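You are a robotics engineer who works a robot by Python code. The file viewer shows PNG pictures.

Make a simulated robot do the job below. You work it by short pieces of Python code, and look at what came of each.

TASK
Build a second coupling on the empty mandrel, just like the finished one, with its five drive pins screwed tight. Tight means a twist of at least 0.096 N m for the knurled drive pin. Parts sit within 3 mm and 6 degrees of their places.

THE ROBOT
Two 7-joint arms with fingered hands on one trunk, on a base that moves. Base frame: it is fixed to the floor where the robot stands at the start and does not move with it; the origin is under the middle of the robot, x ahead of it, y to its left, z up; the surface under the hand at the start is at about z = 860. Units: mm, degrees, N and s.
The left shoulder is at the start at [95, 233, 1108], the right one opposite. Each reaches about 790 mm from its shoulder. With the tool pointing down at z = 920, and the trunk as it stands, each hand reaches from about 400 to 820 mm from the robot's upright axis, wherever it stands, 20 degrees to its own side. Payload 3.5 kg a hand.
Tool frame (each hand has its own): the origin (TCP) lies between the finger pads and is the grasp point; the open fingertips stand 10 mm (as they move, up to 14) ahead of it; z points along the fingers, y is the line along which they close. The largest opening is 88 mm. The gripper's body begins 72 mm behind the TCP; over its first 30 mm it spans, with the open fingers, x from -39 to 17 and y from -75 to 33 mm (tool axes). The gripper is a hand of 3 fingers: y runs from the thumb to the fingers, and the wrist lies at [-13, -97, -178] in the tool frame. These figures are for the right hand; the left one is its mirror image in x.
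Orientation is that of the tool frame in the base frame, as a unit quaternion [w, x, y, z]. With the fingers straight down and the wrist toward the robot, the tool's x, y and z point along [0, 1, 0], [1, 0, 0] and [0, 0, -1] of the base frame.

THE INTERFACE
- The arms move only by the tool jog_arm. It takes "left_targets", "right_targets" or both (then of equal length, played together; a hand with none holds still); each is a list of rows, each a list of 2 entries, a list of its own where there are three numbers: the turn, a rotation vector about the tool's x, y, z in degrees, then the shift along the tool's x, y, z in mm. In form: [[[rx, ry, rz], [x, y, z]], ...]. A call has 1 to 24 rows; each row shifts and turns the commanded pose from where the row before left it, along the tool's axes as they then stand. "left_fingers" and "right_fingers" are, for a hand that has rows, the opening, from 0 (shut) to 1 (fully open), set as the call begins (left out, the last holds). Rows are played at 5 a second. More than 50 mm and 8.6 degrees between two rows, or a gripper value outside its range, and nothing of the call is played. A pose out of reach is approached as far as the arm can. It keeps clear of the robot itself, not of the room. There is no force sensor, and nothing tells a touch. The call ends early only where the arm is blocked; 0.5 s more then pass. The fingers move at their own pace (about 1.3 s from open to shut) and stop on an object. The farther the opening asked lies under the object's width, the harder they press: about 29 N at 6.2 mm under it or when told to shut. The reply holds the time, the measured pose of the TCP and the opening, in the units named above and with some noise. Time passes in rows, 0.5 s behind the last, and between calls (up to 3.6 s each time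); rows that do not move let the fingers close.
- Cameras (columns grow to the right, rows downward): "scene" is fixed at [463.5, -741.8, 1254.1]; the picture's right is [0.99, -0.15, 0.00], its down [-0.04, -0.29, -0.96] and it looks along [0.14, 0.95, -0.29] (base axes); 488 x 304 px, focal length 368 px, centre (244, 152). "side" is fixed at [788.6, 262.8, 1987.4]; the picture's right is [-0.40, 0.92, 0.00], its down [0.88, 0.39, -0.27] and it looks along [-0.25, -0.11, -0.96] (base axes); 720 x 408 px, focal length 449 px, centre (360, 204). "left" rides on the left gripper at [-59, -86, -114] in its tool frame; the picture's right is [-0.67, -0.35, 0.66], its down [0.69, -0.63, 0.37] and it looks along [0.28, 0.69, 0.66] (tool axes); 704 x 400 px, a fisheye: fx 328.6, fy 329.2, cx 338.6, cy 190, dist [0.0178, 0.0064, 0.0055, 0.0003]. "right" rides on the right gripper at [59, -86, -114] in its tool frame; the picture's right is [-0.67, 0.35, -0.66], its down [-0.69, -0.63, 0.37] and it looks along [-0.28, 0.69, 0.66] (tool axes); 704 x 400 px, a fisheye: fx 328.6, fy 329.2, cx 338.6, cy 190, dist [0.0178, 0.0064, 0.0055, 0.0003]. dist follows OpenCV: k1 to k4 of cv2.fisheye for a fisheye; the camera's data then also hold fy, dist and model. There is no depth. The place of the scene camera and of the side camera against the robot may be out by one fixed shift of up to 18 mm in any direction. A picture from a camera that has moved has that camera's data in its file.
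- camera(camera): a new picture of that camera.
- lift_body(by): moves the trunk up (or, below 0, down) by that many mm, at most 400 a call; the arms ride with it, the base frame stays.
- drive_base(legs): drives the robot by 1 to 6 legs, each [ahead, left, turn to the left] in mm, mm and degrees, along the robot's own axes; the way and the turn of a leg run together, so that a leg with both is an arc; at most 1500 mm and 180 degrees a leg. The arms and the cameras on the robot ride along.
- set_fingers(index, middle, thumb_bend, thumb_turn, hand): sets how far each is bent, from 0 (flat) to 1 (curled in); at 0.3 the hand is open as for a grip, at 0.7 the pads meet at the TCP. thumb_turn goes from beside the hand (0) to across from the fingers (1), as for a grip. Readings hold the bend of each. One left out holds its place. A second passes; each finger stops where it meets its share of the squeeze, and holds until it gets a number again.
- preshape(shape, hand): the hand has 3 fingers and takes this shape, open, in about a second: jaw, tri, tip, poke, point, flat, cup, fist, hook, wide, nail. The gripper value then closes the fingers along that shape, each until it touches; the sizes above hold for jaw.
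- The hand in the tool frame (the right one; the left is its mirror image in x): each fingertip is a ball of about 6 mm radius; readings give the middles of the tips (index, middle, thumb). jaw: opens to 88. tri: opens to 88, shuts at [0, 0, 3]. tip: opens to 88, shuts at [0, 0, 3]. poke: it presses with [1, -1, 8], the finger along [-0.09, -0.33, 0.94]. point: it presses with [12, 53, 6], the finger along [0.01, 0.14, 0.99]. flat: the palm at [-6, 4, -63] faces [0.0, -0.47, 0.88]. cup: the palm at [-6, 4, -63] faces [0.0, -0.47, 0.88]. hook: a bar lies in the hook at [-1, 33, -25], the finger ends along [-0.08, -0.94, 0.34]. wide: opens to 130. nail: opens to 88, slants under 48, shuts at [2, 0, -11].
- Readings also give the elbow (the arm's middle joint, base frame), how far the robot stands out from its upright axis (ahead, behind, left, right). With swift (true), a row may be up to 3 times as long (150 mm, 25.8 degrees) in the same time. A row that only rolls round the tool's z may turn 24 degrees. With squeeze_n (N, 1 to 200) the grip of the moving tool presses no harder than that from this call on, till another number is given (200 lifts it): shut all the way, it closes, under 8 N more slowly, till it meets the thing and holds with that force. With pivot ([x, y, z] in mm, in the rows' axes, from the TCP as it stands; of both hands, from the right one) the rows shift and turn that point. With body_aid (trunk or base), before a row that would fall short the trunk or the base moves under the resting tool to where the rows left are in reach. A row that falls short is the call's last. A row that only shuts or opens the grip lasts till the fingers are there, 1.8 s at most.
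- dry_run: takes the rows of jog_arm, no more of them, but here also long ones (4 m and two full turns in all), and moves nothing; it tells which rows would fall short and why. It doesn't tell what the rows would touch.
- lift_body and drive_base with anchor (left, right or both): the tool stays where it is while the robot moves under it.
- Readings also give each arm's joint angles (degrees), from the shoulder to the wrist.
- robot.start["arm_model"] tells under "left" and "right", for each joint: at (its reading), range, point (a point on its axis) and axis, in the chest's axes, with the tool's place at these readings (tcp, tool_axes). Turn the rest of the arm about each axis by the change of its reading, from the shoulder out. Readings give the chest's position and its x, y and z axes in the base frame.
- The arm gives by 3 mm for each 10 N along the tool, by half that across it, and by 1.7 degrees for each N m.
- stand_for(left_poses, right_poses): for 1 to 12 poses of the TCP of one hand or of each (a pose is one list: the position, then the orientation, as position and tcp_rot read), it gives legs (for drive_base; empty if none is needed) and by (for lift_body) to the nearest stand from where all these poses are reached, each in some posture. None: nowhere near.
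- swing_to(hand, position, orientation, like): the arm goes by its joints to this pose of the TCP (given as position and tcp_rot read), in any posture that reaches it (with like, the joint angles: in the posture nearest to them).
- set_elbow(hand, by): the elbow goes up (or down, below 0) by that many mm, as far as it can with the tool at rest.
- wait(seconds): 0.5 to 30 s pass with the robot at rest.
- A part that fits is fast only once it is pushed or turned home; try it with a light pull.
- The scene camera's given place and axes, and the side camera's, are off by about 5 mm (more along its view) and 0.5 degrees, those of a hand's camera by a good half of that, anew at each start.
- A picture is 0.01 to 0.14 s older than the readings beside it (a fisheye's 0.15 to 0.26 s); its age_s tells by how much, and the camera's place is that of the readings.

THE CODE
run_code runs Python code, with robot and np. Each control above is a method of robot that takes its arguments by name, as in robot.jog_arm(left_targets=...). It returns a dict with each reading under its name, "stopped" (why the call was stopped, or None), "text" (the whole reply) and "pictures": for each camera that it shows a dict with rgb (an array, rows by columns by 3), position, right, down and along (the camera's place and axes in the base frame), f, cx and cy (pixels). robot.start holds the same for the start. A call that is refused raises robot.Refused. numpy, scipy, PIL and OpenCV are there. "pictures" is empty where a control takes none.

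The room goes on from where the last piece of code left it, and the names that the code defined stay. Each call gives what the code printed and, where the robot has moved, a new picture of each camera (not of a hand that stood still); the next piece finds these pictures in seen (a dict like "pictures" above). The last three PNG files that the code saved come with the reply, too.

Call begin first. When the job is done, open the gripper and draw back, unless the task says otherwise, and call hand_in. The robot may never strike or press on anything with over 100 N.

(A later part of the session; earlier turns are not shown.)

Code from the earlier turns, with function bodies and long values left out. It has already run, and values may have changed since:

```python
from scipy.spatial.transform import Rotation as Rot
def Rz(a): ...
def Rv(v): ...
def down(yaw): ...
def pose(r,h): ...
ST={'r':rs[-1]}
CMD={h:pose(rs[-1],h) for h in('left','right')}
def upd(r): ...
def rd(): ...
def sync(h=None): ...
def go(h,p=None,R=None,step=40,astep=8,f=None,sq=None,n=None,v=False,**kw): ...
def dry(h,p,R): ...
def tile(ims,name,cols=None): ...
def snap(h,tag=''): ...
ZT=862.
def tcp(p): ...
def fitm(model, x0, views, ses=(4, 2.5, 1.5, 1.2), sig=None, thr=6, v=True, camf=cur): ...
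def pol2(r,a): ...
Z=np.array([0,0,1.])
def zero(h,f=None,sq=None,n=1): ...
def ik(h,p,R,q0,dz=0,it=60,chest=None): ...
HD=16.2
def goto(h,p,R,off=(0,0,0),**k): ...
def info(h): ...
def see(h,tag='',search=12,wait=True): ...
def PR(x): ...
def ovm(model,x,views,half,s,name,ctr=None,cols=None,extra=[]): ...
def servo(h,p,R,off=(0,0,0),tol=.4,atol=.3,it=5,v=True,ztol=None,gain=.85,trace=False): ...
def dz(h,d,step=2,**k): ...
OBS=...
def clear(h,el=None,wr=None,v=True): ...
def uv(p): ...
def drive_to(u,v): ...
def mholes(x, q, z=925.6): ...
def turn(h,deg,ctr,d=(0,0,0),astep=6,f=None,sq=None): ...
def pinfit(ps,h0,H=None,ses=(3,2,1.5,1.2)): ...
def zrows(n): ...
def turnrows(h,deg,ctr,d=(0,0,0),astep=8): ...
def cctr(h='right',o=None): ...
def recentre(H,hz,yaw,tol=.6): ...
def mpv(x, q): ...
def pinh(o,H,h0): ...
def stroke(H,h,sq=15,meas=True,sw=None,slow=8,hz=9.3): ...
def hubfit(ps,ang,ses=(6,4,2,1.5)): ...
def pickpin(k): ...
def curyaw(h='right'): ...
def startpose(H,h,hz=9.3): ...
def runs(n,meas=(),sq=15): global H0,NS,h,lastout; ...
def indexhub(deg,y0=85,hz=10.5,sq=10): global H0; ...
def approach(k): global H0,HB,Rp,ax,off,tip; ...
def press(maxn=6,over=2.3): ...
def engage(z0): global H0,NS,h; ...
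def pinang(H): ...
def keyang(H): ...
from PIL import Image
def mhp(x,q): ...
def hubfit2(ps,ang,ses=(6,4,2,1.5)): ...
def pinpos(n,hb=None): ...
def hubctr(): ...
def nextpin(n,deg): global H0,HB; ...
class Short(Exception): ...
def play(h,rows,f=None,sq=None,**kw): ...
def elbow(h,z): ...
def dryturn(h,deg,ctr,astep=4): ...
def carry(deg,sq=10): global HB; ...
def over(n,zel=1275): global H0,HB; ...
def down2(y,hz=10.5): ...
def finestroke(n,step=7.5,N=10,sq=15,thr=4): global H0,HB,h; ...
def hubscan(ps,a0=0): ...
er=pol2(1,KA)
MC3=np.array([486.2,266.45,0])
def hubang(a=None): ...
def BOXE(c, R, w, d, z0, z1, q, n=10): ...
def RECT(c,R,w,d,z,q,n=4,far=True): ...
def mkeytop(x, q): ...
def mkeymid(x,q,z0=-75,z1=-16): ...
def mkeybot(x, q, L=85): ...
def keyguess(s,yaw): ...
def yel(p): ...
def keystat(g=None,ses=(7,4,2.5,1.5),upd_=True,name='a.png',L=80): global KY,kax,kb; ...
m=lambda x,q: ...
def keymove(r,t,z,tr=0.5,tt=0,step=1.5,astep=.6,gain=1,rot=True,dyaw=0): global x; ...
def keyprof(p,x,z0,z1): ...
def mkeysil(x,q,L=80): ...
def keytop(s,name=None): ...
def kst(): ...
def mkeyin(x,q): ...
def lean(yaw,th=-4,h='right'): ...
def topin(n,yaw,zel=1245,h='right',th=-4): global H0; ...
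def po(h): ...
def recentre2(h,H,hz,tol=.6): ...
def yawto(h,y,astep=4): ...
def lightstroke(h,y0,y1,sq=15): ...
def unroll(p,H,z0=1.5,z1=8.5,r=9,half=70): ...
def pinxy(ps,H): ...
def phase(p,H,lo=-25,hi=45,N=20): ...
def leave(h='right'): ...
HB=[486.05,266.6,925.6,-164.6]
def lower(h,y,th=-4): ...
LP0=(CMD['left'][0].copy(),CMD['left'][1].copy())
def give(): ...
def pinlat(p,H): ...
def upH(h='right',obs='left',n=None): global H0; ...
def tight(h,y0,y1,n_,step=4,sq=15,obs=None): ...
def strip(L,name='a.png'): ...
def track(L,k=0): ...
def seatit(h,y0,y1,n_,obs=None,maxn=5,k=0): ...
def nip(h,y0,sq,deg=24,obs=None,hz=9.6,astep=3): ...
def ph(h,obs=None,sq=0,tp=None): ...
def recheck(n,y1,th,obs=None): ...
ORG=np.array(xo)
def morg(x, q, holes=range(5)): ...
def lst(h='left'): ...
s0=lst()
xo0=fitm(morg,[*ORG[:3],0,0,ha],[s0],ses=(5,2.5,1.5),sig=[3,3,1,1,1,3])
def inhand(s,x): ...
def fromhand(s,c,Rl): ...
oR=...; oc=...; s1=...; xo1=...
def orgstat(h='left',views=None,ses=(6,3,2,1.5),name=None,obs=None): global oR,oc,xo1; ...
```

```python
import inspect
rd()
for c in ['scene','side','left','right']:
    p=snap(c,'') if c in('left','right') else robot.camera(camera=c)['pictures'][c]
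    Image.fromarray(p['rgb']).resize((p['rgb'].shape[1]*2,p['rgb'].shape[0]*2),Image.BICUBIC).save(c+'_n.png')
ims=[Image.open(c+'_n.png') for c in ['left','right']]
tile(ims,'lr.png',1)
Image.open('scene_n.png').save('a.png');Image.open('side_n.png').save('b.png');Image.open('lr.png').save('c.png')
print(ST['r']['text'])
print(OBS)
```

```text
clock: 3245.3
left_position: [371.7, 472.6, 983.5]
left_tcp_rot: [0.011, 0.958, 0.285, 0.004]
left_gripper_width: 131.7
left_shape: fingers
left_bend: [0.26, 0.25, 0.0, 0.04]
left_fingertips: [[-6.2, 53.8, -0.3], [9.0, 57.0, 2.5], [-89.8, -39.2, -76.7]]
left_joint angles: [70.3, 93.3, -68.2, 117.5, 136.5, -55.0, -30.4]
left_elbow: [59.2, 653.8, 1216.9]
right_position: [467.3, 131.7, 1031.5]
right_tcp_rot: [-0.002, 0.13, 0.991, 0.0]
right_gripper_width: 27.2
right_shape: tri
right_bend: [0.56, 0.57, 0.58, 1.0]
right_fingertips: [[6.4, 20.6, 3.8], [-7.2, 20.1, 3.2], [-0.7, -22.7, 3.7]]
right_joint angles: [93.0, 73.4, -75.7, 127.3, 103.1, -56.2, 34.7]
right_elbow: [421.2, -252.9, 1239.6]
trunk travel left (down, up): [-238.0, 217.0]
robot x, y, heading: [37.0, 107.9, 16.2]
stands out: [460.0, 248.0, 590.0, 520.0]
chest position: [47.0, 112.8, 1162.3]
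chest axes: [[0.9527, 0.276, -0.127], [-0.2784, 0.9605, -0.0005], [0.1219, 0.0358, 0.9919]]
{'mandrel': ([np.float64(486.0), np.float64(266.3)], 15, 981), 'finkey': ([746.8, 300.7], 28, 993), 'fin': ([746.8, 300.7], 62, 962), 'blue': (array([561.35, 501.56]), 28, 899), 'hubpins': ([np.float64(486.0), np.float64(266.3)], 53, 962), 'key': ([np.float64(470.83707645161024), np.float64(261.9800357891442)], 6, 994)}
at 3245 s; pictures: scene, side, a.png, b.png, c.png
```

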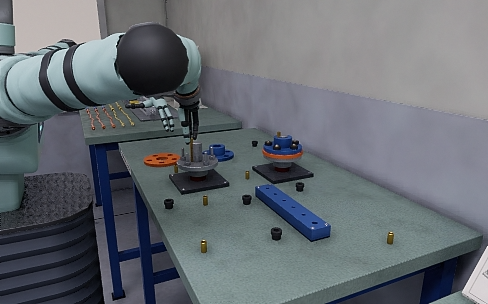

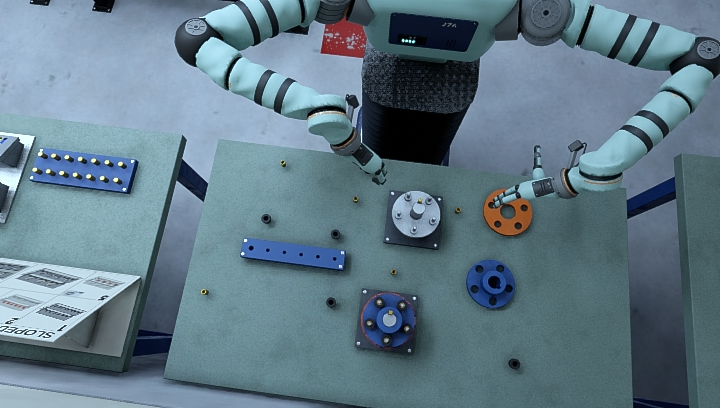

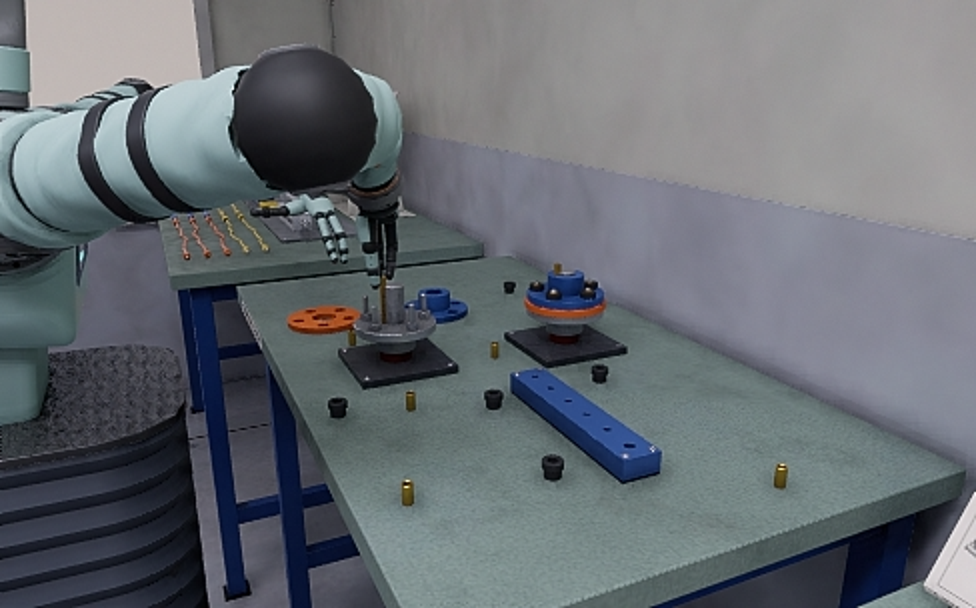

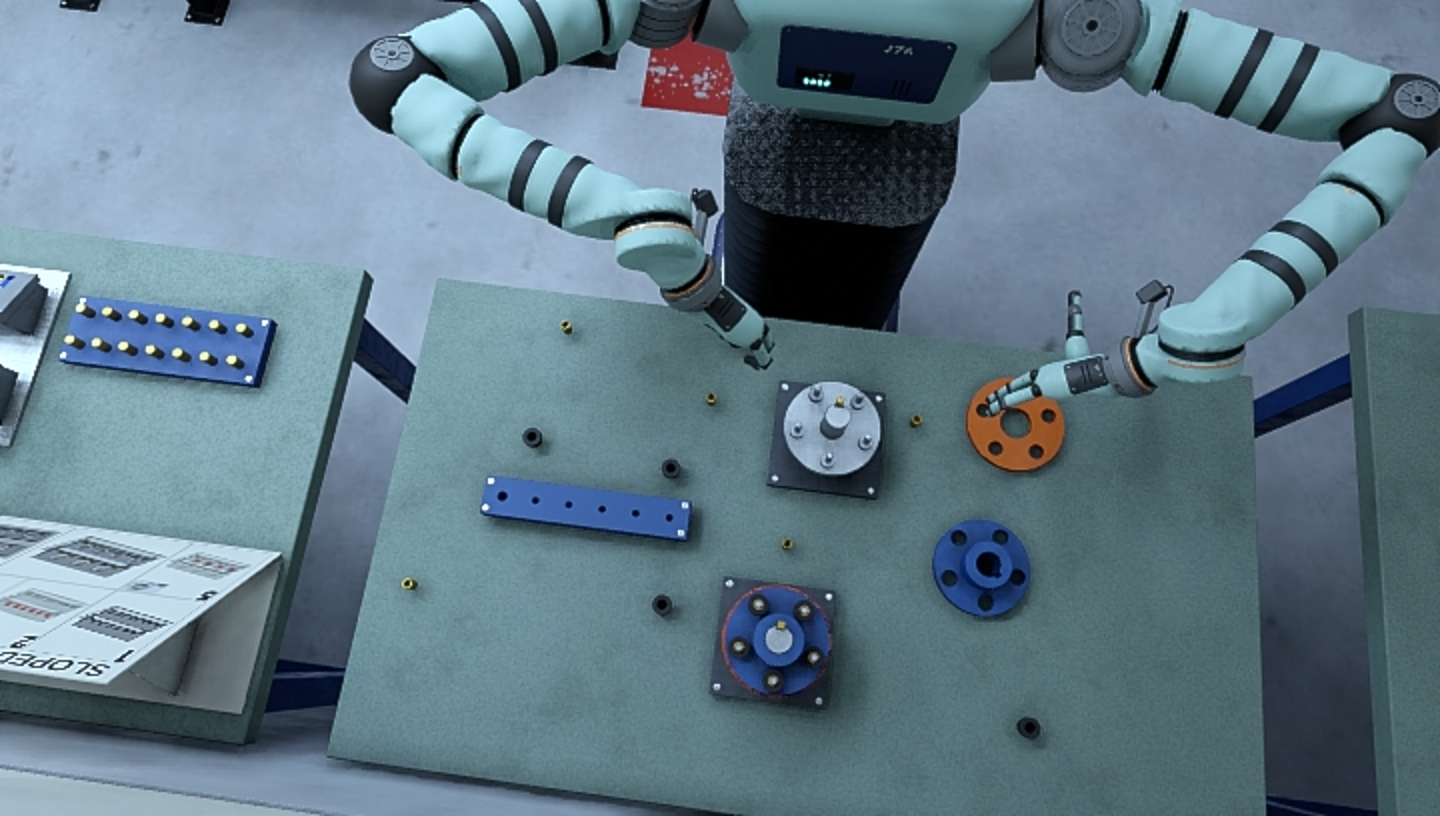

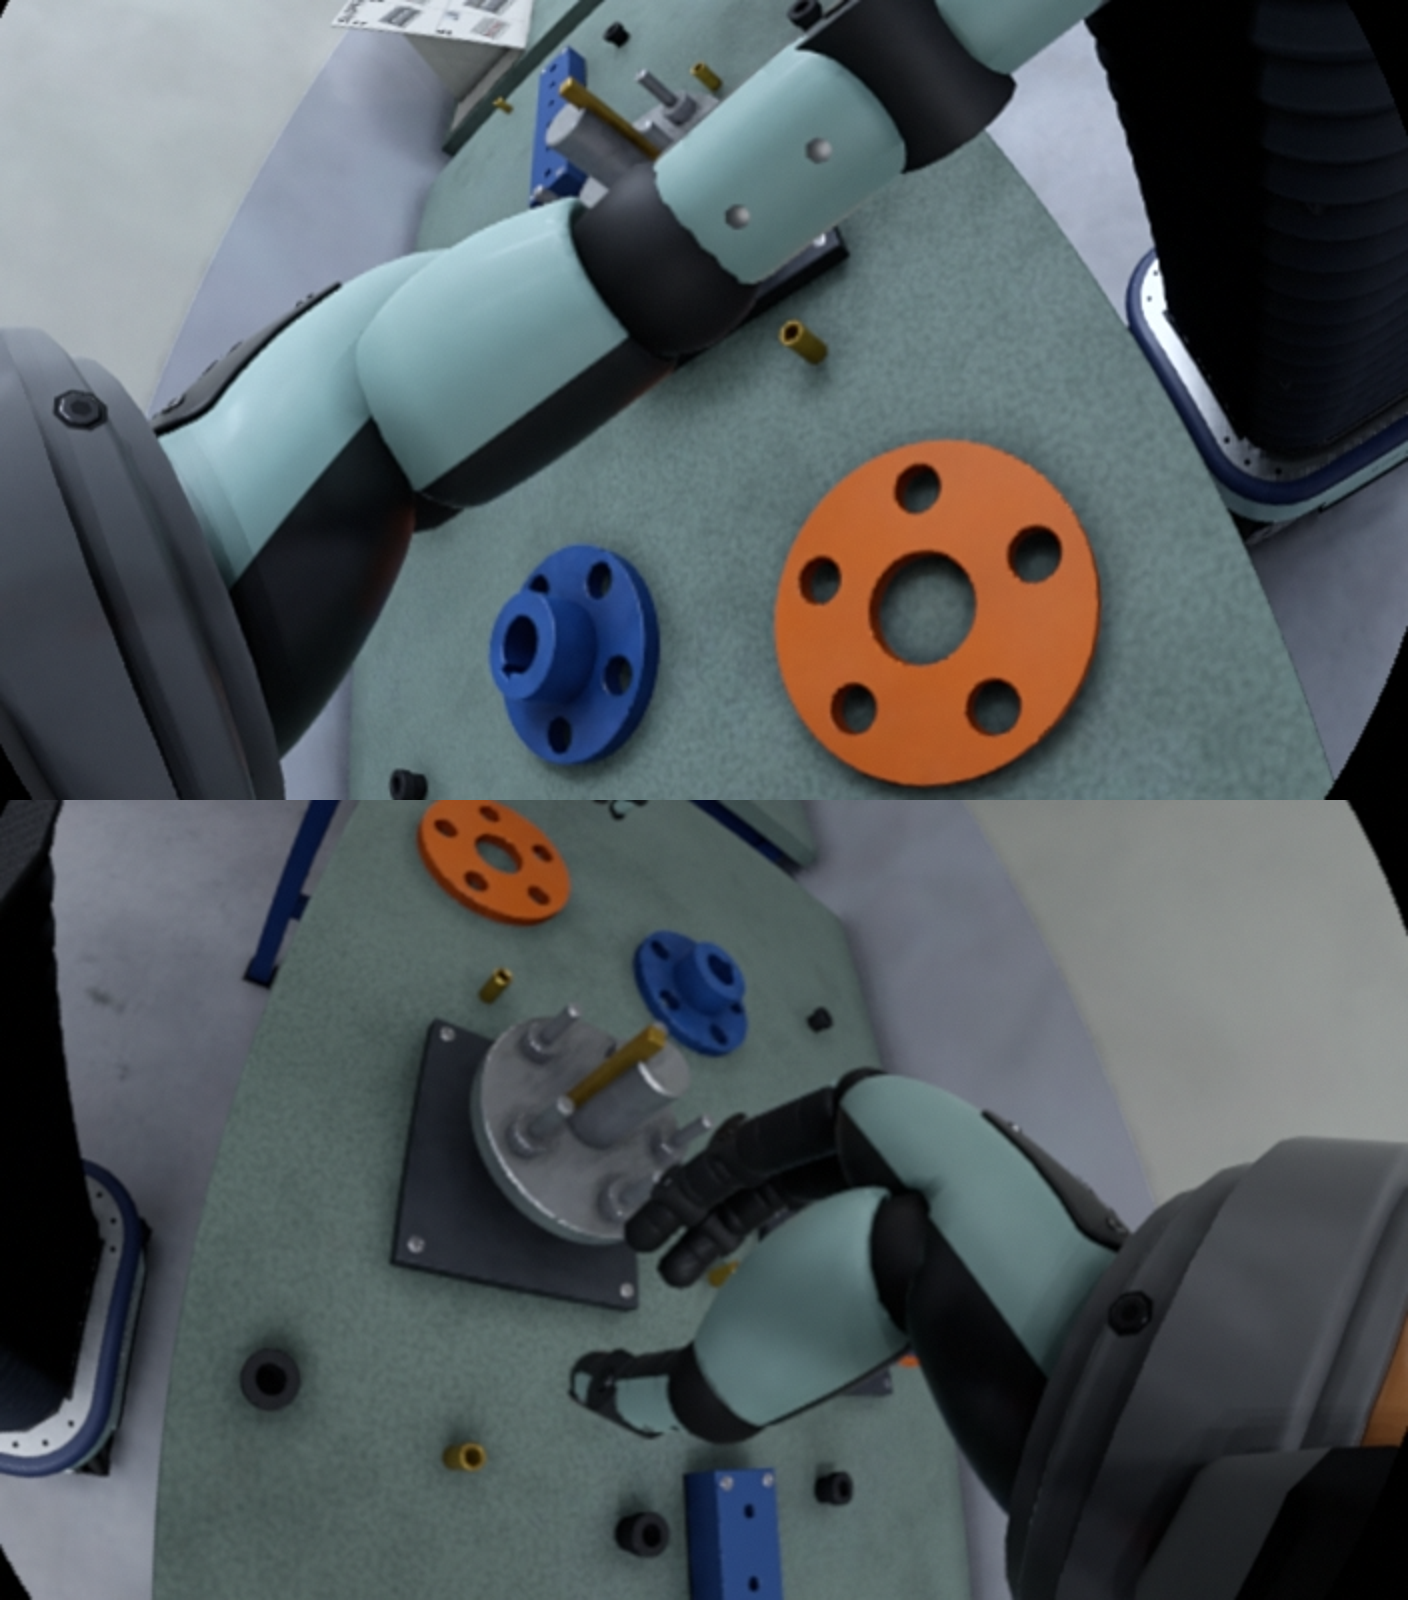

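```python
upd(robot.preshape(shape='fist',hand='left'));rd();sync()
print(dry('left',LP0[0]+[0,0,70],LP0[1]))
go('left',LP0[0]+[0,0,70],LP0[1],step=15,astep=4);go('left',LP0[0]+[0,0,10],step=8)
zero('right',.33,10,n=2)
s=topin(5,42)
clear('right');clear('left')
o=see('left',wait=False)
print(hubfit2([s,o],HB[3],ses=(4,2,1.5)))
```

```text
every row is in reach
left fingertips at the last pose, as now bent (base frame): [[436.0, 385.0, 1032.0], [448.0, 391.0, 1032.0], [432.0, 363.0, 1000.0]]
right w 27.2 tips [[6.4, 20.6, 3.8], [-7.2, 20.1, 3.2], [-0.7, -22.7, 3.7]] q [104.5, 48.3, -84.8, 114.1, 85.7, -77.9, 92.4] elbow [464.4, -120.0, 1246.3]
servo right 1 e [-0.58 -0.55  0.74] w [-0.04 -0.02 -0.06] n 117
right elbow [ 471.5 -114.7 1222.2] clear [(91, 'cam', 'key'), (103, 'cam', 'hubpins'), (105, 'cam', 'mandrel'), (136, 'fore', 'key')]
left elbow [ 176.   624.7 1161. ] clear [(130, 'cam', 'table'), (155, 'cam', 'hubpins'), (170, 'fore', 'hubpins'), (172, 'fore', 'table')]
[ 486.3   266.37  925.83 -166.54]
at 3259 s; pictures: scene, right, left, side
```

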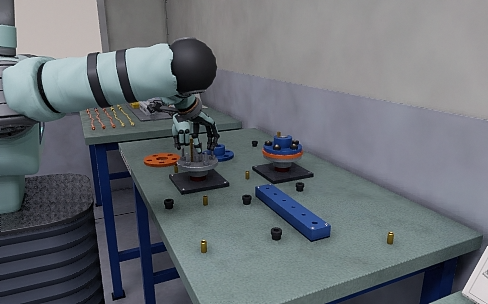

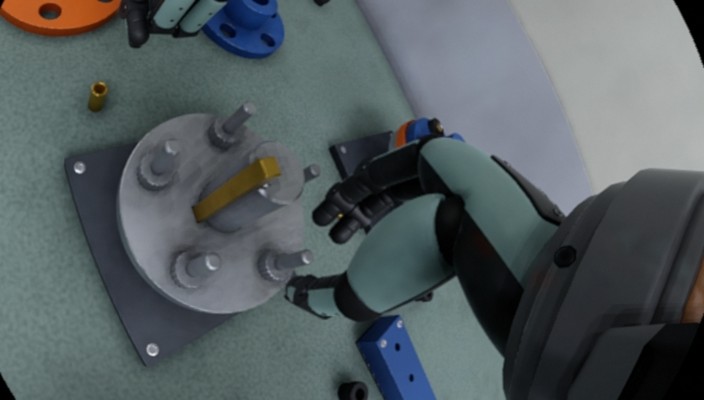

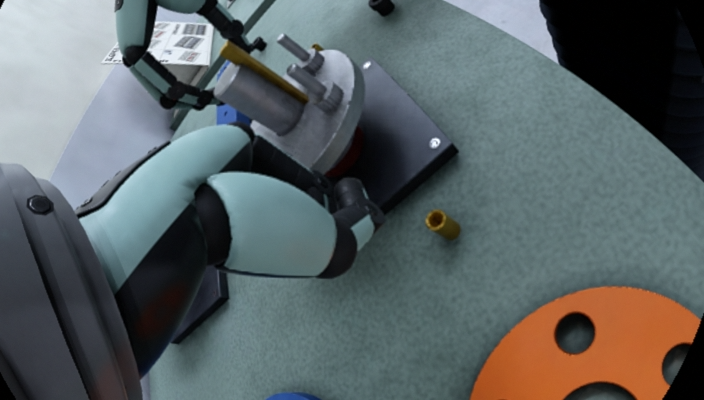

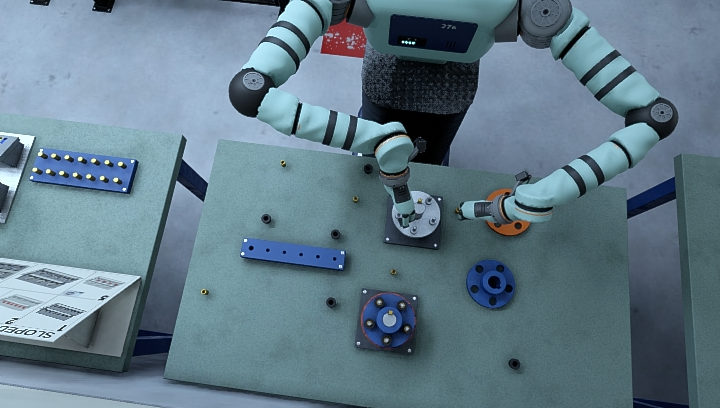

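```python
s=lower('right',42)
zero('right',0,10,n=4);info('right')
print('after grip',hubang())
ctr=hubctr()
turn('right',2.7,ctr,astep=.7);print(hubang())
s=see('right');o=see('left',wait=False)
xk=fitm(mkeyin,[16,0,993.4],[s,o],ses=(3,2,1.5),sig=[2,2,2]);ovm(mkeyin,xk,[s,o],30,8,'a.png',ctr=MC3+er*15+[0,0,985])
```

```text
servo right 0 e [-0.65 -0.3  -0.48] w [-0.05 -0.05 -0.1 ] n 89
right w 27.2 tips [[6.4, 20.6, 3.8], [-7.2, 20.1, 3.2], [-0.7, -22.7, 3.7]] q [95.3, 44.6, -88.1, 113.3, 72.3, -75.4, 95.8] elbow [474.6, -114.0, 1194.2]
right w 10.7 tips [[7.4, 10.6, 2.8], [-6.7, 11.6, 2.3], [0.6, -13.1, 1.5]] q [95.3, 44.6, -88.1, 113.3, 72.2, -75.4, 95.9] elbow [474.6, -114.0, 1194.2]
after grip -166.56612093799853
-165.26316447028788
fit [ 14.95  -0.48 992.26] n 42 med 0.3 sd [0.1  0.06 0.11]
at 3267 s; pictures: scene, right, side, a.png
```

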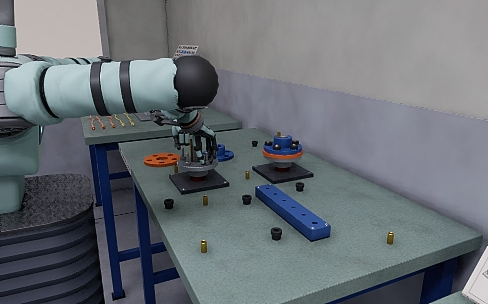

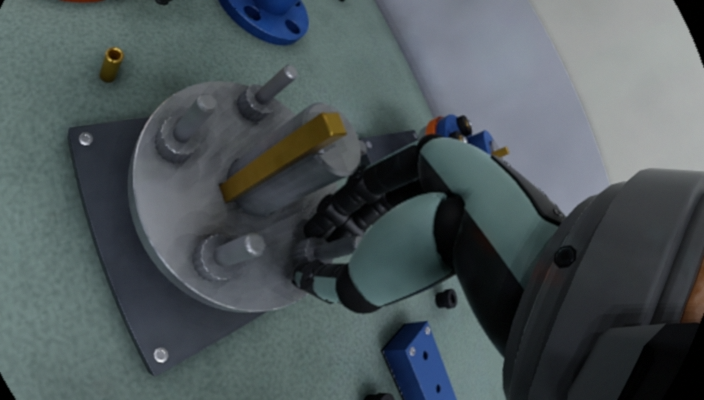

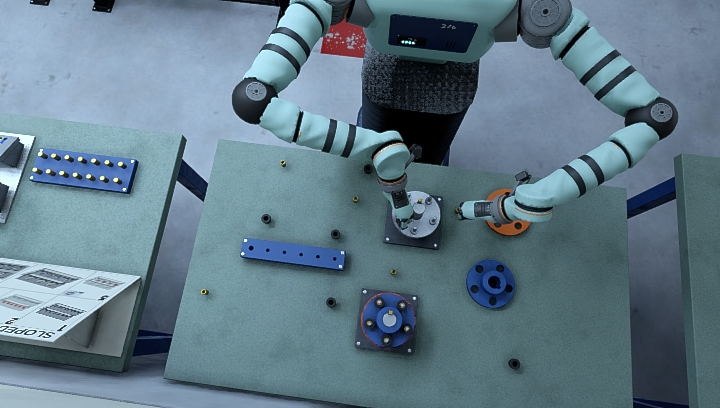

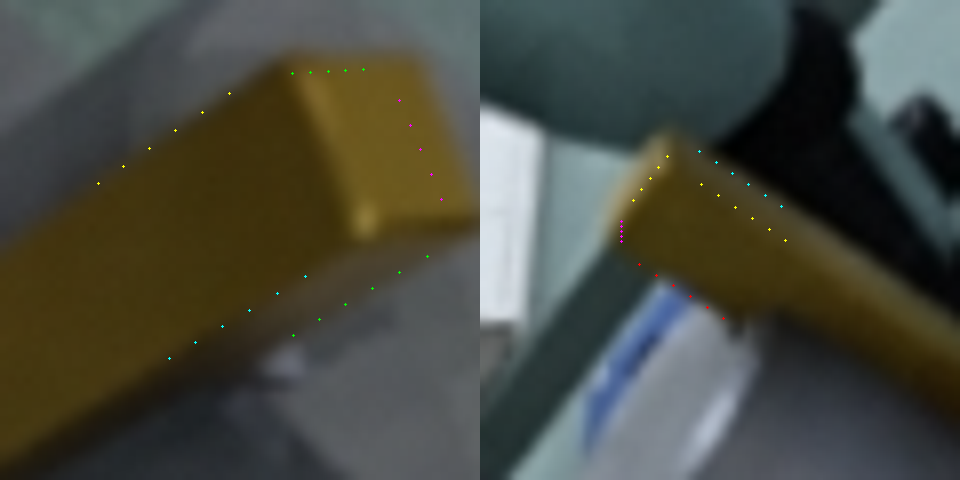

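```python
turn('right',1.5,ctr,astep=.5);print(hubang())
zero('right',.33,10,n=4);print(hubang())
leave('right')
s=see('right');o=see('left',wait=False);print(hubfit2([s,o],HB[3],ses=(4,2,1.5)))
xk=fitm(mkeyin,[15,0,993.4],[s,o],ses=(3,2,1.5),sig=[2,2,2]);ovm(mkeyin,xk,[s,o],30,8,'a.png',ctr=MC3+er*15+[0,0,985])
```

```text
-164.31535136492275
-164.2197341858232
[ 486.37  266.72  925.85 -164.2 ]
fit [ 14.87  -0.37 993.52] n 44 med 0.22 sd [0.08 0.06 0.24]
at 3274 s; pictures: scene, right, side, a.png
```

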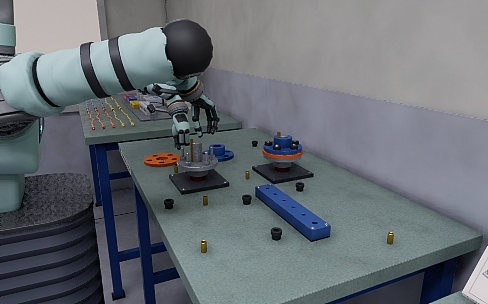

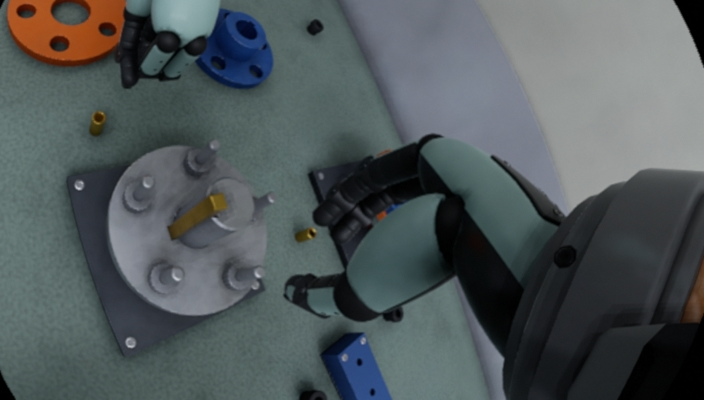

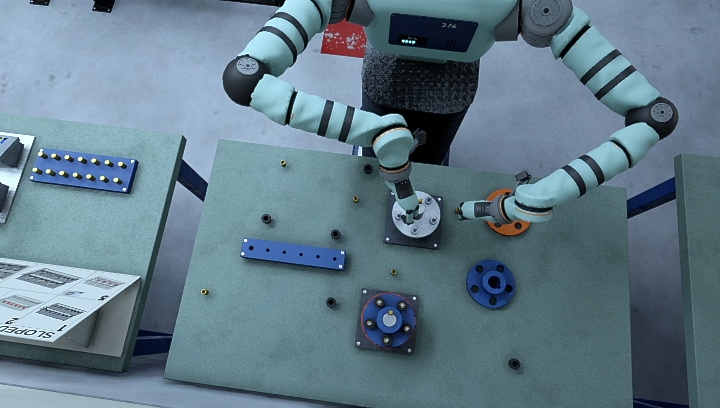

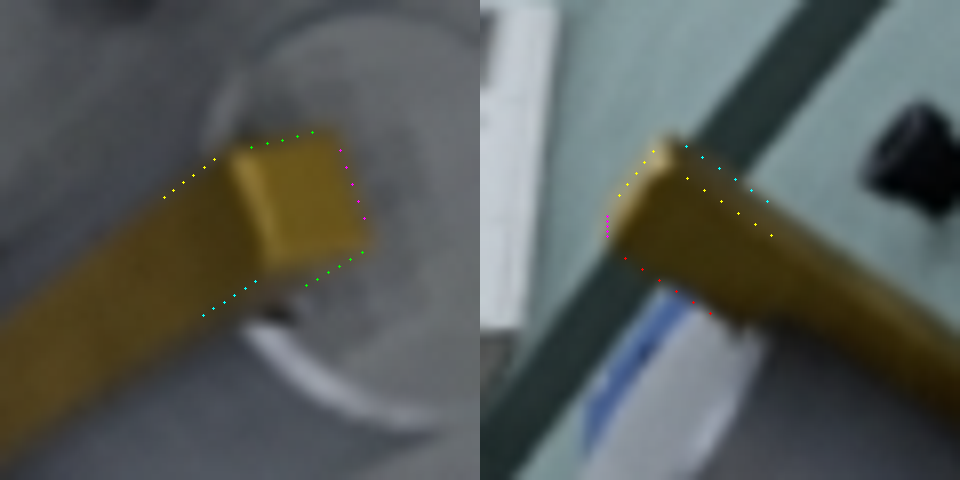

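```python
HB[3]=-164.2
print(ORG,ST['r']['chest position'],ST['r']['trunk travel left (down, up)'])
def chest_at(u,v,dzz=0):
    r=ST['r'];c=uv(r['robot x, y, heading']);d=Rz(HD)@np.array([u-c[0],v-c[1],dzz]);return np.array(r['chest position'])+d,np.array(r['chest axes']).T
def pair(c,psi,z,L=138):
    d=pol2(1,psi);return {'right':(np.r_[c[:2],z]-L*d,down(psi)),'left':(np.r_[c[:2],z]+L*d,down(psi+180))}
for u,v in[(65,200),(65,240),(20,200),(20,240),(-20,230)]:
  for psi in(66,76,91,106):
    out=[]
    for h in('right','left'):
        q=ST['r'][h+'_joint angles'];o=[]
        for c,ps,z in[(ORG,psi,862),(ORG,psi,1010),(MC3,psi+31,1010),(MC3,psi+31,925)]:
            p,R=pair(c,ps,z)[h];q,mg,el=ik(h,p,R,q,chest=chest_at(u,v));o.append((int(mg),int(q[5]),int(el[2])))
        out.append(o)
    print(u,v,psi,out)
```

```text
[370.23 481.85 869.62  61.63  20.41  43.92   9.43 -89.54] [47.7, 113.5, 1162.2] [-238.0, 217.0]
65 200 66 [[(19, -77, 1089), (12, -86, 1190), (29, -81, 1147), (38, -78, 1084)], [(18, -128, 1058), (-1, -136, 1152), (34, -99, 1101), (44, -94, 1049)]]
65 200 76 [[(22, -64, 1095), (15, -73, 1193), (24, -95, 1124), (35, -95, 1058)], [(21, -119, 1050), (0, -128, 1135), (42, -89, 1103), (46, -84, 1051)]]
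65 200 91 [[(30, -48, 1111), (24, -60, 1198), (16, -118, 1107), (27, -114, 1052)], [(25, -99, 1060), (9, -118, 1113), (29, -84, 1100), (31, -78, 1047)]]
65 200 106 [[(43, -48, 1110), (37, -66, 1174), (7, -134, 1126), (21, -128, 1076)], [(29, -74, 1100), (17, -103, 1113), (18, -87, 1107), (19, -82, 1043)]]
65 240 66 [[(13, -75, 1090), (7, -85, 1188), (25, -85, 1143), (37, -85, 1075)], [(21, -125, 1053), (-1, -133, 1142), (37, -97, 1102), (47, -91, 1052)]]
65 240 76 [[(17, -61, 1100), (10, -71, 1195), (20, -101, 1120), (32, -101, 1053)], [(24, -114, 1048), (4, -126, 1126), (45, -88, 1103), (49, -82, 1054)]]
65 240 91 [[(26, -46, 1118), (20, -58, 1203), (12, -122, 1110), (24, -118, 1057)], [(28, -93, 1064), (13, -114, 1109), (32, -83, 1105), (34, -76, 1053)]]
65 240 106 [[(40, -47, 1115), (34, -66, 1175), (3, -137, 1133), (17, -131, 1082)], [(33, -68, 1106), (21, -94, 1125), (21, -83, 1126), (23, -78, 1063)]]
20 200 66 [[(26, -69, 1097), (20, -79, 1193), (29, -88, 1132), (41, -86, 1067)], [(24, -138, 1079), (-1, -151, 1156), (35, -107, 1098), (44, -100, 1052)]]
20 200 76 [[(30, -57, 1102), (24, -68, 1195), (25, -104, 1111), (36, -103, 1049)], [(25, -128, 1055), (0, -138, 1139), (41, -96, 1097), (50, -89, 1049)]]
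20 200 91 [[(40, -45, 1114), (34, -60, 1192), (18, -126, 1111), (30, -121, 1062)], [(27, -110, 1045), (9, -125, 1113), (41, -87, 1095), (42, -79, 1047)]]
20 200 106 [[(54, -54, 1094), (43, -74, 1152), (15, -146, 1154), (18, -136, 1119)], [(30, -85, 1072), (18, -110, 1101), (28, -86, 1102), (29, -79, 1048)]]
20 240 66 [[(21, -67, 1099), (15, -77, 1194), (26, -93, 1128), (38, -92, 1060)], [(28, -134, 1071), (-1, -146, 1149), (38, -104, 1102), (46, -97, 1058)]]
20 240 76 [[(26, -55, 1107), (19, -66, 1198), (22, -110, 1108), (33, -108, 1048)], [(27, -124, 1050), (4, -135, 1130), (44, -94, 1099), (53, -86, 1053)]]
20 240 91 [[(36, -44, 1121), (30, -59, 1195), (15, -130, 1116), (27, -125, 1067)], [(29, -104, 1047), (13, -121, 1106), (43, -86, 1098), (45, -77, 1052)]]
20 240 106 [[(51, -55, 1097), (41, -75, 1151), (11, -152, 1166), (-1, -138, 1135)], [(33, -78, 1080), (22, -103, 1107), (31, -83, 1116), (33, -76, 1063)]]
-20 230 66 [[(30, -62, 1104), (24, -73, 1194), (28, -99, 1116), (39, -98, 1053)], [(-1, -126, 1132), (-1, -164, 1174), (40, -118, 1099), (40, -104, 1069)]]
-20 230 76 [[(35, -51, 1111), (29, -64, 1196), (25, -116, 1106), (36, -113, 1052)], [(8, -128, 1104), (-1, -65, 1466), (-1, -52, 1414), (-1, -75, 1060)]]
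-20 230 91 [[(47, -45, 1116), (41, -63, 1183), (22, -137, 1138), (29, -129, 1097)], [(31, -114, 1045), (14, -129, 1112), (54, -89, 1094), (55, -79, 1052)]]
-20 230 106 [[(48, -62, 1080), (40, -83, 1132), (-1, -133, 1198), (-1, -129, 1144)], [(33, -88, 1059), (22, -112, 1097), (40, -85, 1104), (41, -76, 1058)]]
at 3274 s; pictures: none, as the robot has not moved
```

```python
dz('right',35,10);dz('left',70,10)
drive_to(50,220)
for h in('left','right'):
    r=upd(robot.set_fingers(hand=h,index=.2,middle=.2,thumb_bend=1.0,thumb_turn=1.0));print(r['stopped'])
upd(robot.wait(seconds=2));sync()
for h in('left','right'):info(h);print(CMD[h][0],ST['r'][h+'_bend'])
PSI=90
P2=pair(ORG,PSI,960,L=150)
print(dry('left',*P2['left']))
```

```text
None [ 50.77 216.33] [-11.6, 221.9, 16.4] [-1.4, 228.8, 1160.6]
None
None
left w 20.8 tips [[-5.4, 20.5, -11.0], [8.4, 58.7, 0.5], [-29.1, 32.3, -35.0]] q [82.2, 71.5, -71.1, 106.9, 133.7, -64.1, -22.9] elbow [115.7, 742.8, 1196.6]
[391.9 501.9 994.6] [0.66, 0.24, 1.0, 0.16]
right w 27.3 tips [[5.7, 61.7, -3.3], [-8.8, 63.7, 1.0], [19.5, 26.6, -22.6]] q [107.4, 50.4, -82.7, 112.4, 91.6, -76.1, 83.5] elbow [409.0, -7.8, 1266.6]
[ 462.   348.3 1054.1] [0.2, 0.2, 1.0, 0.48]
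every row is in reach
left fingertips at the last pose, as now bent (base frame): [[364.0, 610.0, 970.0], [379.0, 572.0, 959.0], [341.0, 599.0, 995.0]]
at 3285 s; pictures: scene, right, left, side
```

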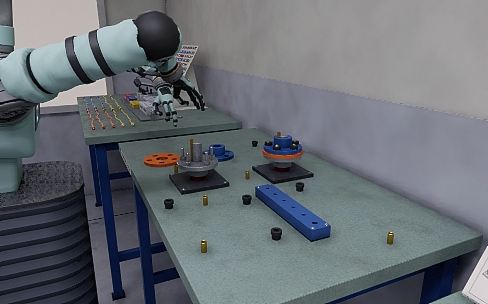

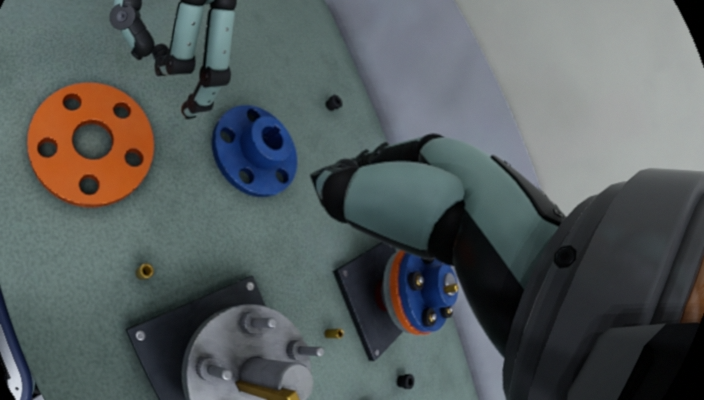

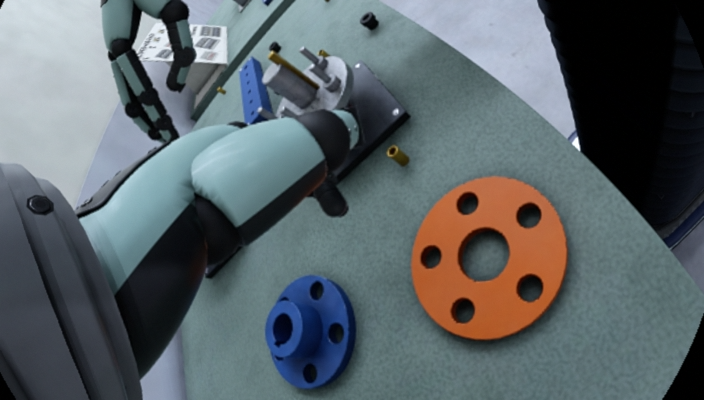

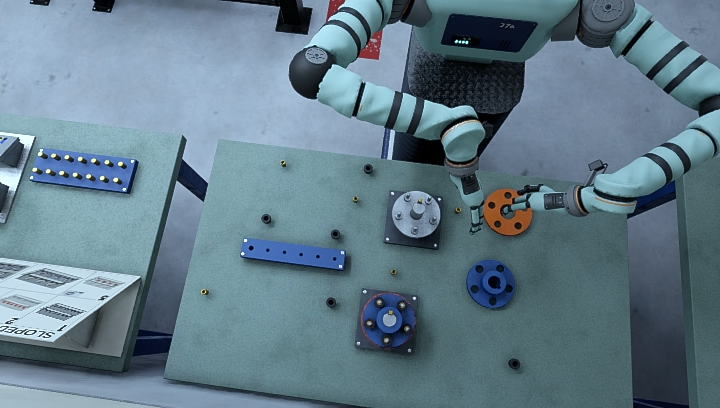

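```python
for h in('left','right'):
    upd(robot.preshape(shape='wide',hand=h));zero(h,1,200,n=6);info(h);print(ST['r'][h+'_bend'])
go('left',*P2['left'],step=12,astep=4)
go('right',P2['right'][0]+[0,0,90],P2['right'][1],step=12,astep=4);go('right',P2['right'][0],step=10)
for h in('left','right'):info(h);clear(h)
```

```text
left w 129.6 tips [[-4.7, 70.5, -12.3], [9.3, 70.4, -10.9], [0.2, -70.9, -13.7]] q [82.2, 71.5, -71.1, 106.9, 133.7, -64.0, -22.9] elbow [115.7, 742.8, 1196.6]
[0.13, 0.15, 0.0, 1.0]
right w 128.4 tips [[5.3, 70.2, -11.6], [-8.8, 71.5, -10.3], [0.6, -70.2, -13.1]] q [107.4, 50.4, -82.7, 112.4, 91.6, -76.1, 83.5] elbow [409.0, -7.8, 1266.6]
[0.13, 0.15, 0.0, 1.0]
left w 129.7 tips [[-4.7, 70.5, -12.3], [9.3, 70.4, -10.9], [0.2, -70.9, -13.7]] q [72.1, 73.7, -65.9, 85.6, 156.5, -93.7, -56.7] elbow [93.6, 752.3, 1172.4]
left elbow [  93.6  752.3 1172.4] clear [(166, 'cam', 'table'), (207, 'fore', 'table'), (232, 'upper', 'table'), (305, 'fore', 'blue')]
right w 128.4 tips [[5.3, 70.2, -11.6], [-8.8, 71.5, -10.3], [0.6, -70.2, -13.1]] q [85.2, 52.7, -75.8, 122.0, 90.4, -56.1, 33.1] elbow [416.0, -48.6, 1170.0]
right elbow [ 416.   -48.6 1170. ] clear [(120, 'fore', 'key'), (134, 'fore', 'mandrel'), (136, 'fore', 'hubpins'), (142, 'cam', 'hubpins')]
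at 3298 s; pictures: scene, right, left, side
```

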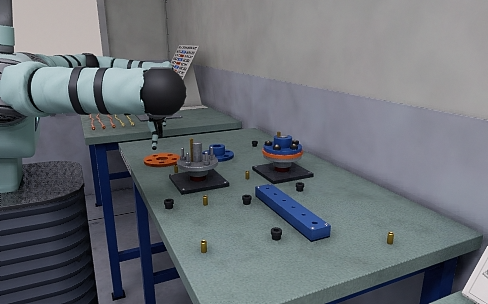

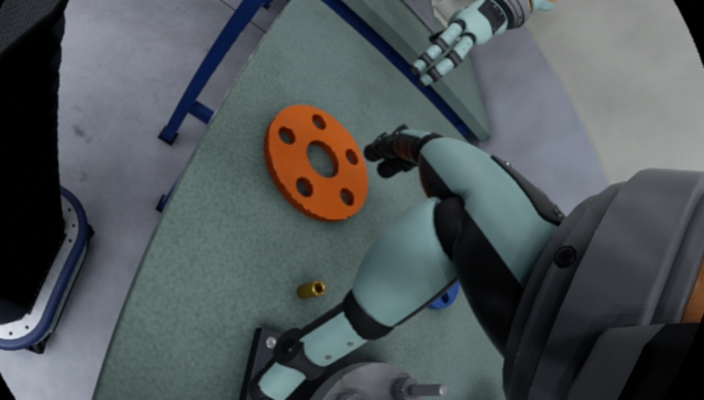

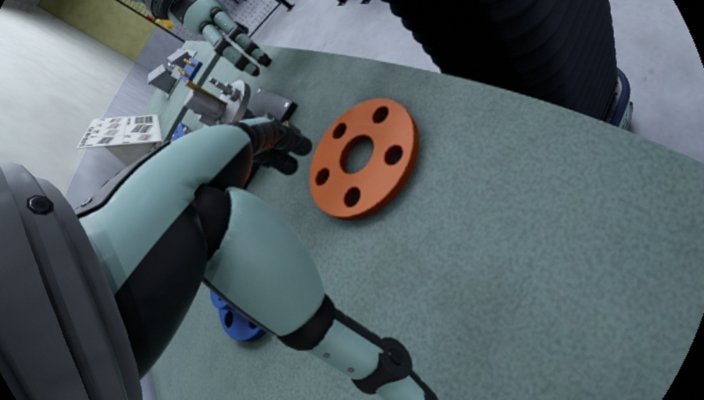

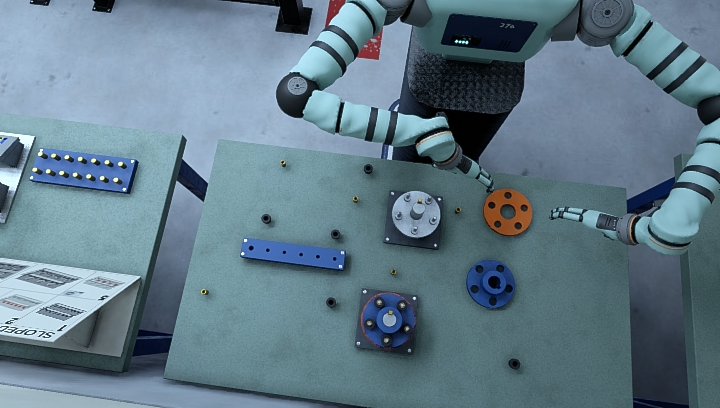

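```python
def fframe(h,psi,pitch=8):
    tp=np.mean([np.array(rd()[h+'_fingertips']) for _ in range(2)],0);fm=tp[:2].mean(0)
    ex=tp[0]-tp[1];ex*=np.sign(ex[0]);ex/=np.linalg.norm(ex)
    ey=np.array([0,np.cos(np.radians(pitch)),-np.sin(np.radians(pitch))]);ey-=ex*(ex@ey);ey/=np.linalg.norm(ey)
    return fm,np.c_[ex,ey,np.cross(ex,ey)].T
FM={};FR={}
for h in('left','right'):FM[h],FR[h]=fframe(h,0);print(FM[h],Rot.from_matrix(FR[h]).as_rotvec(degrees=True))
def fpose(h,c,psi,rad,z):
    ps=psi if h=='right' else psi+180
    return np.r_[c[:2],z]-rad*pol2(1,ps),down(ps)@FR[h]
for h in('left','right'):
    p,R=fpose(h,ORG,PSI,78,ZT+60);goto(h,p,R,FM[h],step=6,astep=2)
    servo(h,p,R,FM[h],tol=1,ztol=1,it=3)
s=see('right');o=see('left',wait=False)
xo=fitm(morg,[370.2,481.85,869.3,0,0,126.46],[s,o],sig=[3,3,.3,.2,.2,3]);ovm(morg,xo,[s,o],110,4,'a.png')
for h in('left','right'):
    p,R=fpose(h,xo,PSI,78,ZT+18);dz(h,-40,4)
    servo(h,p,R,FM[h],tol=.6,ztol=.6,it=3);info(h);clear(h)
```

```text
[  2.3   70.45 -11.6 ] [7.93 5.67 0.8 ]
[ -1.75  70.85 -10.95] [ 8.22 -5.62  4.87]
servo left 1 e [0.45 0.05 0.03] w [0.03 0.08 0.14] n 31
servo right 1 e [-0.49 -0.17  0.28] w [ 0.02 -0.09 -0.18] n 69
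fit [370.4  481.83 869.34  -0.05  -0.08 126.49] n 212 med 0.15 sd [0.05 0.06 0.05 0.06 0.09 0.08]
servo left 3 e [-0.33 -0.59  1.29] w [-0.02  0.09  0.11] n 24
left w 129.7 tips [[-4.7, 70.5, -12.3], [9.3, 70.4, -10.9], [0.2, -70.9, -13.7]] q [64.0, 71.8, -67.2, 91.1, 136.5, -76.9, -64.2] elbow [86.6, 753.2, 1138.9]
left elbow [  86.6  753.2 1138.9] clear [(83, 'cam', 'table'), (132, 'fore', 'table'), (198, 'upper', 'table'), (253, 'fore', 'blue')]
servo right 1 e [-0.22 -0.37 -0.09] w [ 0.01 -0.06 -0.17] n 44
right w 128.4 tips [[5.3, 70.2, -11.6], [-8.8, 71.5, -10.3], [0.6, -70.2, -13.1]] q [82.0, 43.3, -84.4, 119.4, 73.8, -65.1, 49.3] elbow [420.2, -9.0, 1132.1]
right elbow [ 420.2   -9.  1132.1] clear [(85, 'fore', 'hubpins'), (87, 'fore', 'key'), (88, 'cam', 'table'), (99, 'fore', 'mandrel')]
at 3318 s; pictures: scene, right, left, side, a.png
```

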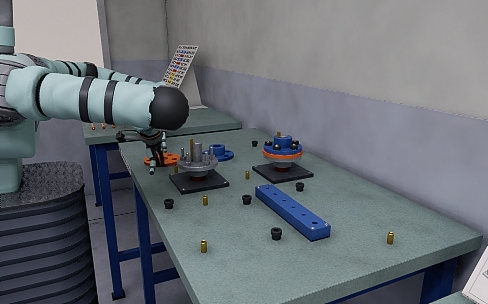

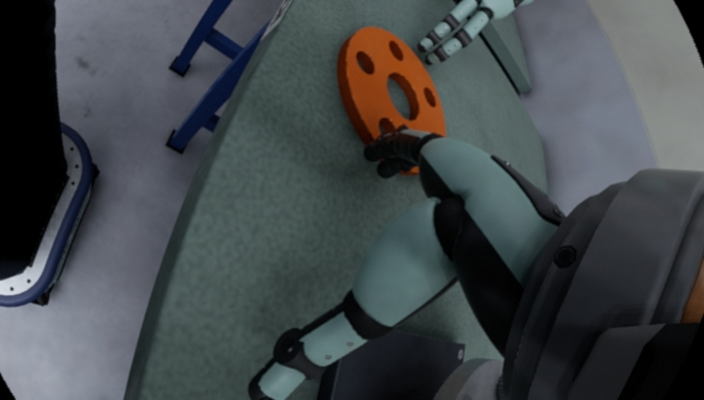

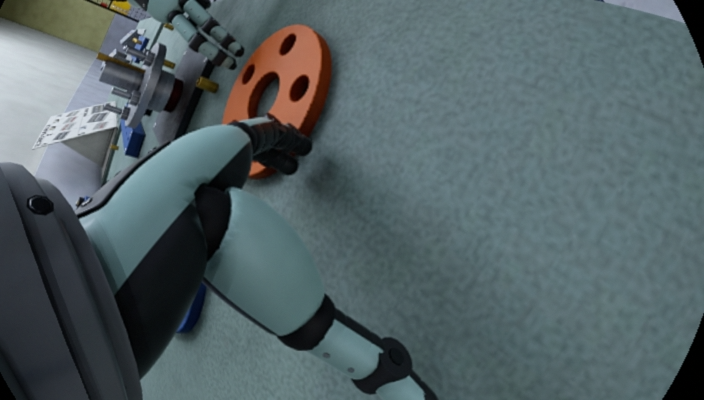

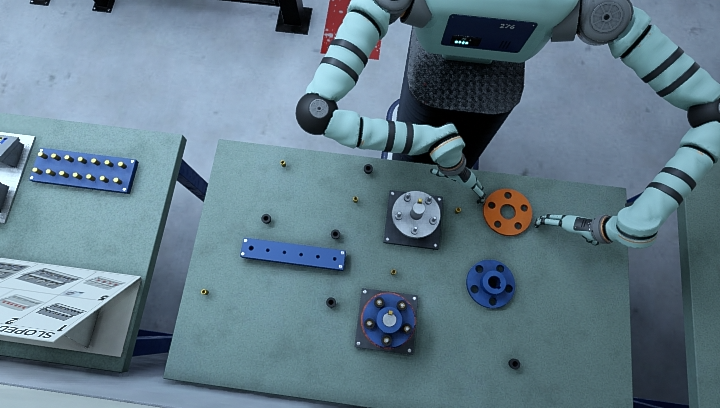

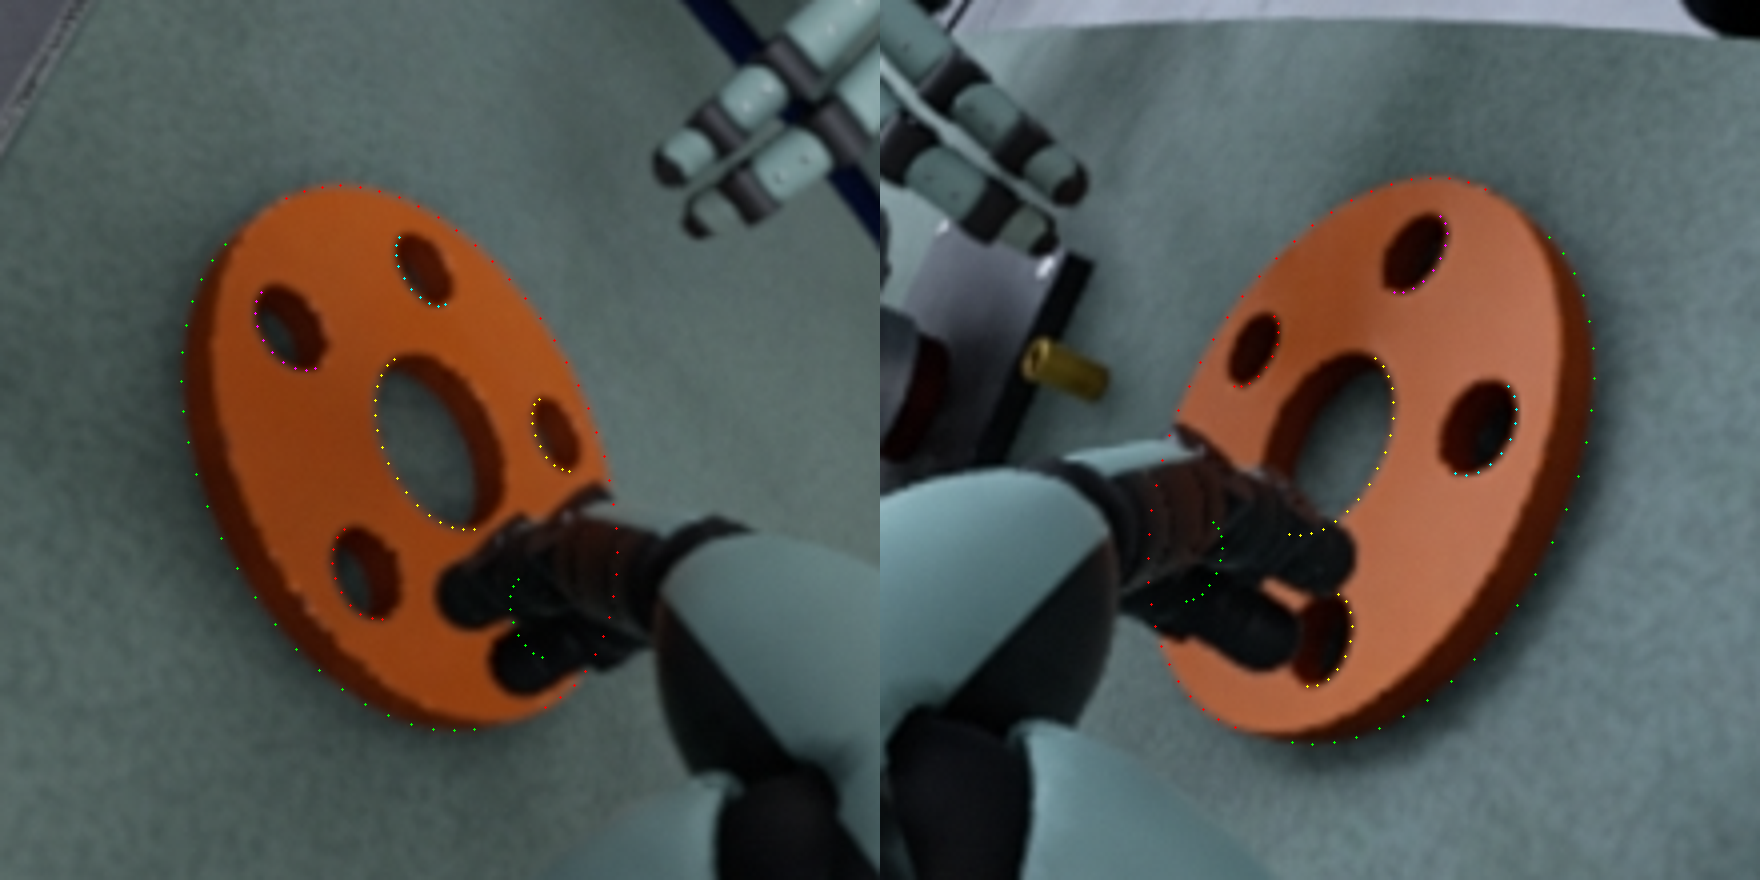

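```python
XD=xo.copy();XD[2]=ZT+10.4;XD[3:5]=0
def tipst(h,s=None):
    s=s or see(h);a,Ra=tcp(s);tp=np.array(ST['r'][h+'_fingertips']);Wd=a+tp[:2]@Ra.T
    pm,Rm=pose(ST['r'],h);g=CMD[h][0]-pm
    print(h,'z',Wd[:,2]-ZT,'rad',np.linalg.norm(Wd[:,:2]-XD[:2],axis=1),'cmd-meas',g,'tips',tp[:2,1:].ravel().tolist(),'n',s['n']);return Wd
for h in('left','right'):
    tipst(h)
    dz(h,-6,2);tipst(h)
    for i in range(4):
        dz(h,-1.5,1.5);Wd=tipst(h)
```

```text
left z [16.71 16.73] rad [78.91 78.94] cmd-meas [0.27 0.4  1.11] tips [70.5, -12.3, 70.4, -10.9] n 24
left z [11.74 11.76] rad [79.36 79.42] cmd-meas [ 0.17 -0.1   0.51] tips [70.5, -12.3, 70.4, -10.9] n 24
left z [ 9.98 10.  ] rad [78.7  78.67] cmd-meas [1.57 1.3  0.21] tips [70.5, -12.3, 70.4, -10.9] n 26
left z [8.96 8.98] rad [78.96 78.99] cmd-meas [0.37 1.4  0.11] tips [70.5, -12.3, 70.4, -10.9] n 24
left z [8.65 8.16] rad [79.16 78.42] cmd-meas [ 0.27  1.1  -1.19] tips [70.5, -12.3, 71.2, -10.5] n 25
left z [8.32 9.19] rad [79.52 78.12] cmd-meas [ 0.17  0.7  -2.09] tips [70.5, -12.3, 71.7, -12.0] n 23
right z [18.1  18.08] rad [78.03 77.99] cmd-meas [ 3.2  -0.97 -2.51] tips [70.2, -11.6, 71.5, -10.3] n 45
right z [11.63 11.62] rad [77.82 77.71] cmd-meas [ 3.   -1.37  0.09] tips [70.2, -11.6, 71.5, -10.3] n 40
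right z [10.04 10.03] rad [78.28 78.35] cmd-meas [ 1.5  -1.37 -0.71] tips [70.2, -11.6, 71.5, -10.3] n 37
right z [8.93 8.92] rad [78.15 78.07] cmd-meas [ 3.   -0.67 -0.71] tips [70.2, -11.6, 71.5, -10.3] n 39
right z [7.16 9.41] rad [78.43 78.75] cmd-meas [ 3.7   0.13 -0.41] tips [70.2, -11.6, 70.9, -12.4] n 35
right z [6.69 7.34] rad [78.61 78.67] cmd-meas [ 1.7  -0.87 -0.91] tips [70.2, -11.6, 71.4, -10.9] n 37
at 3330 s; pictures: scene, right, left, side
```

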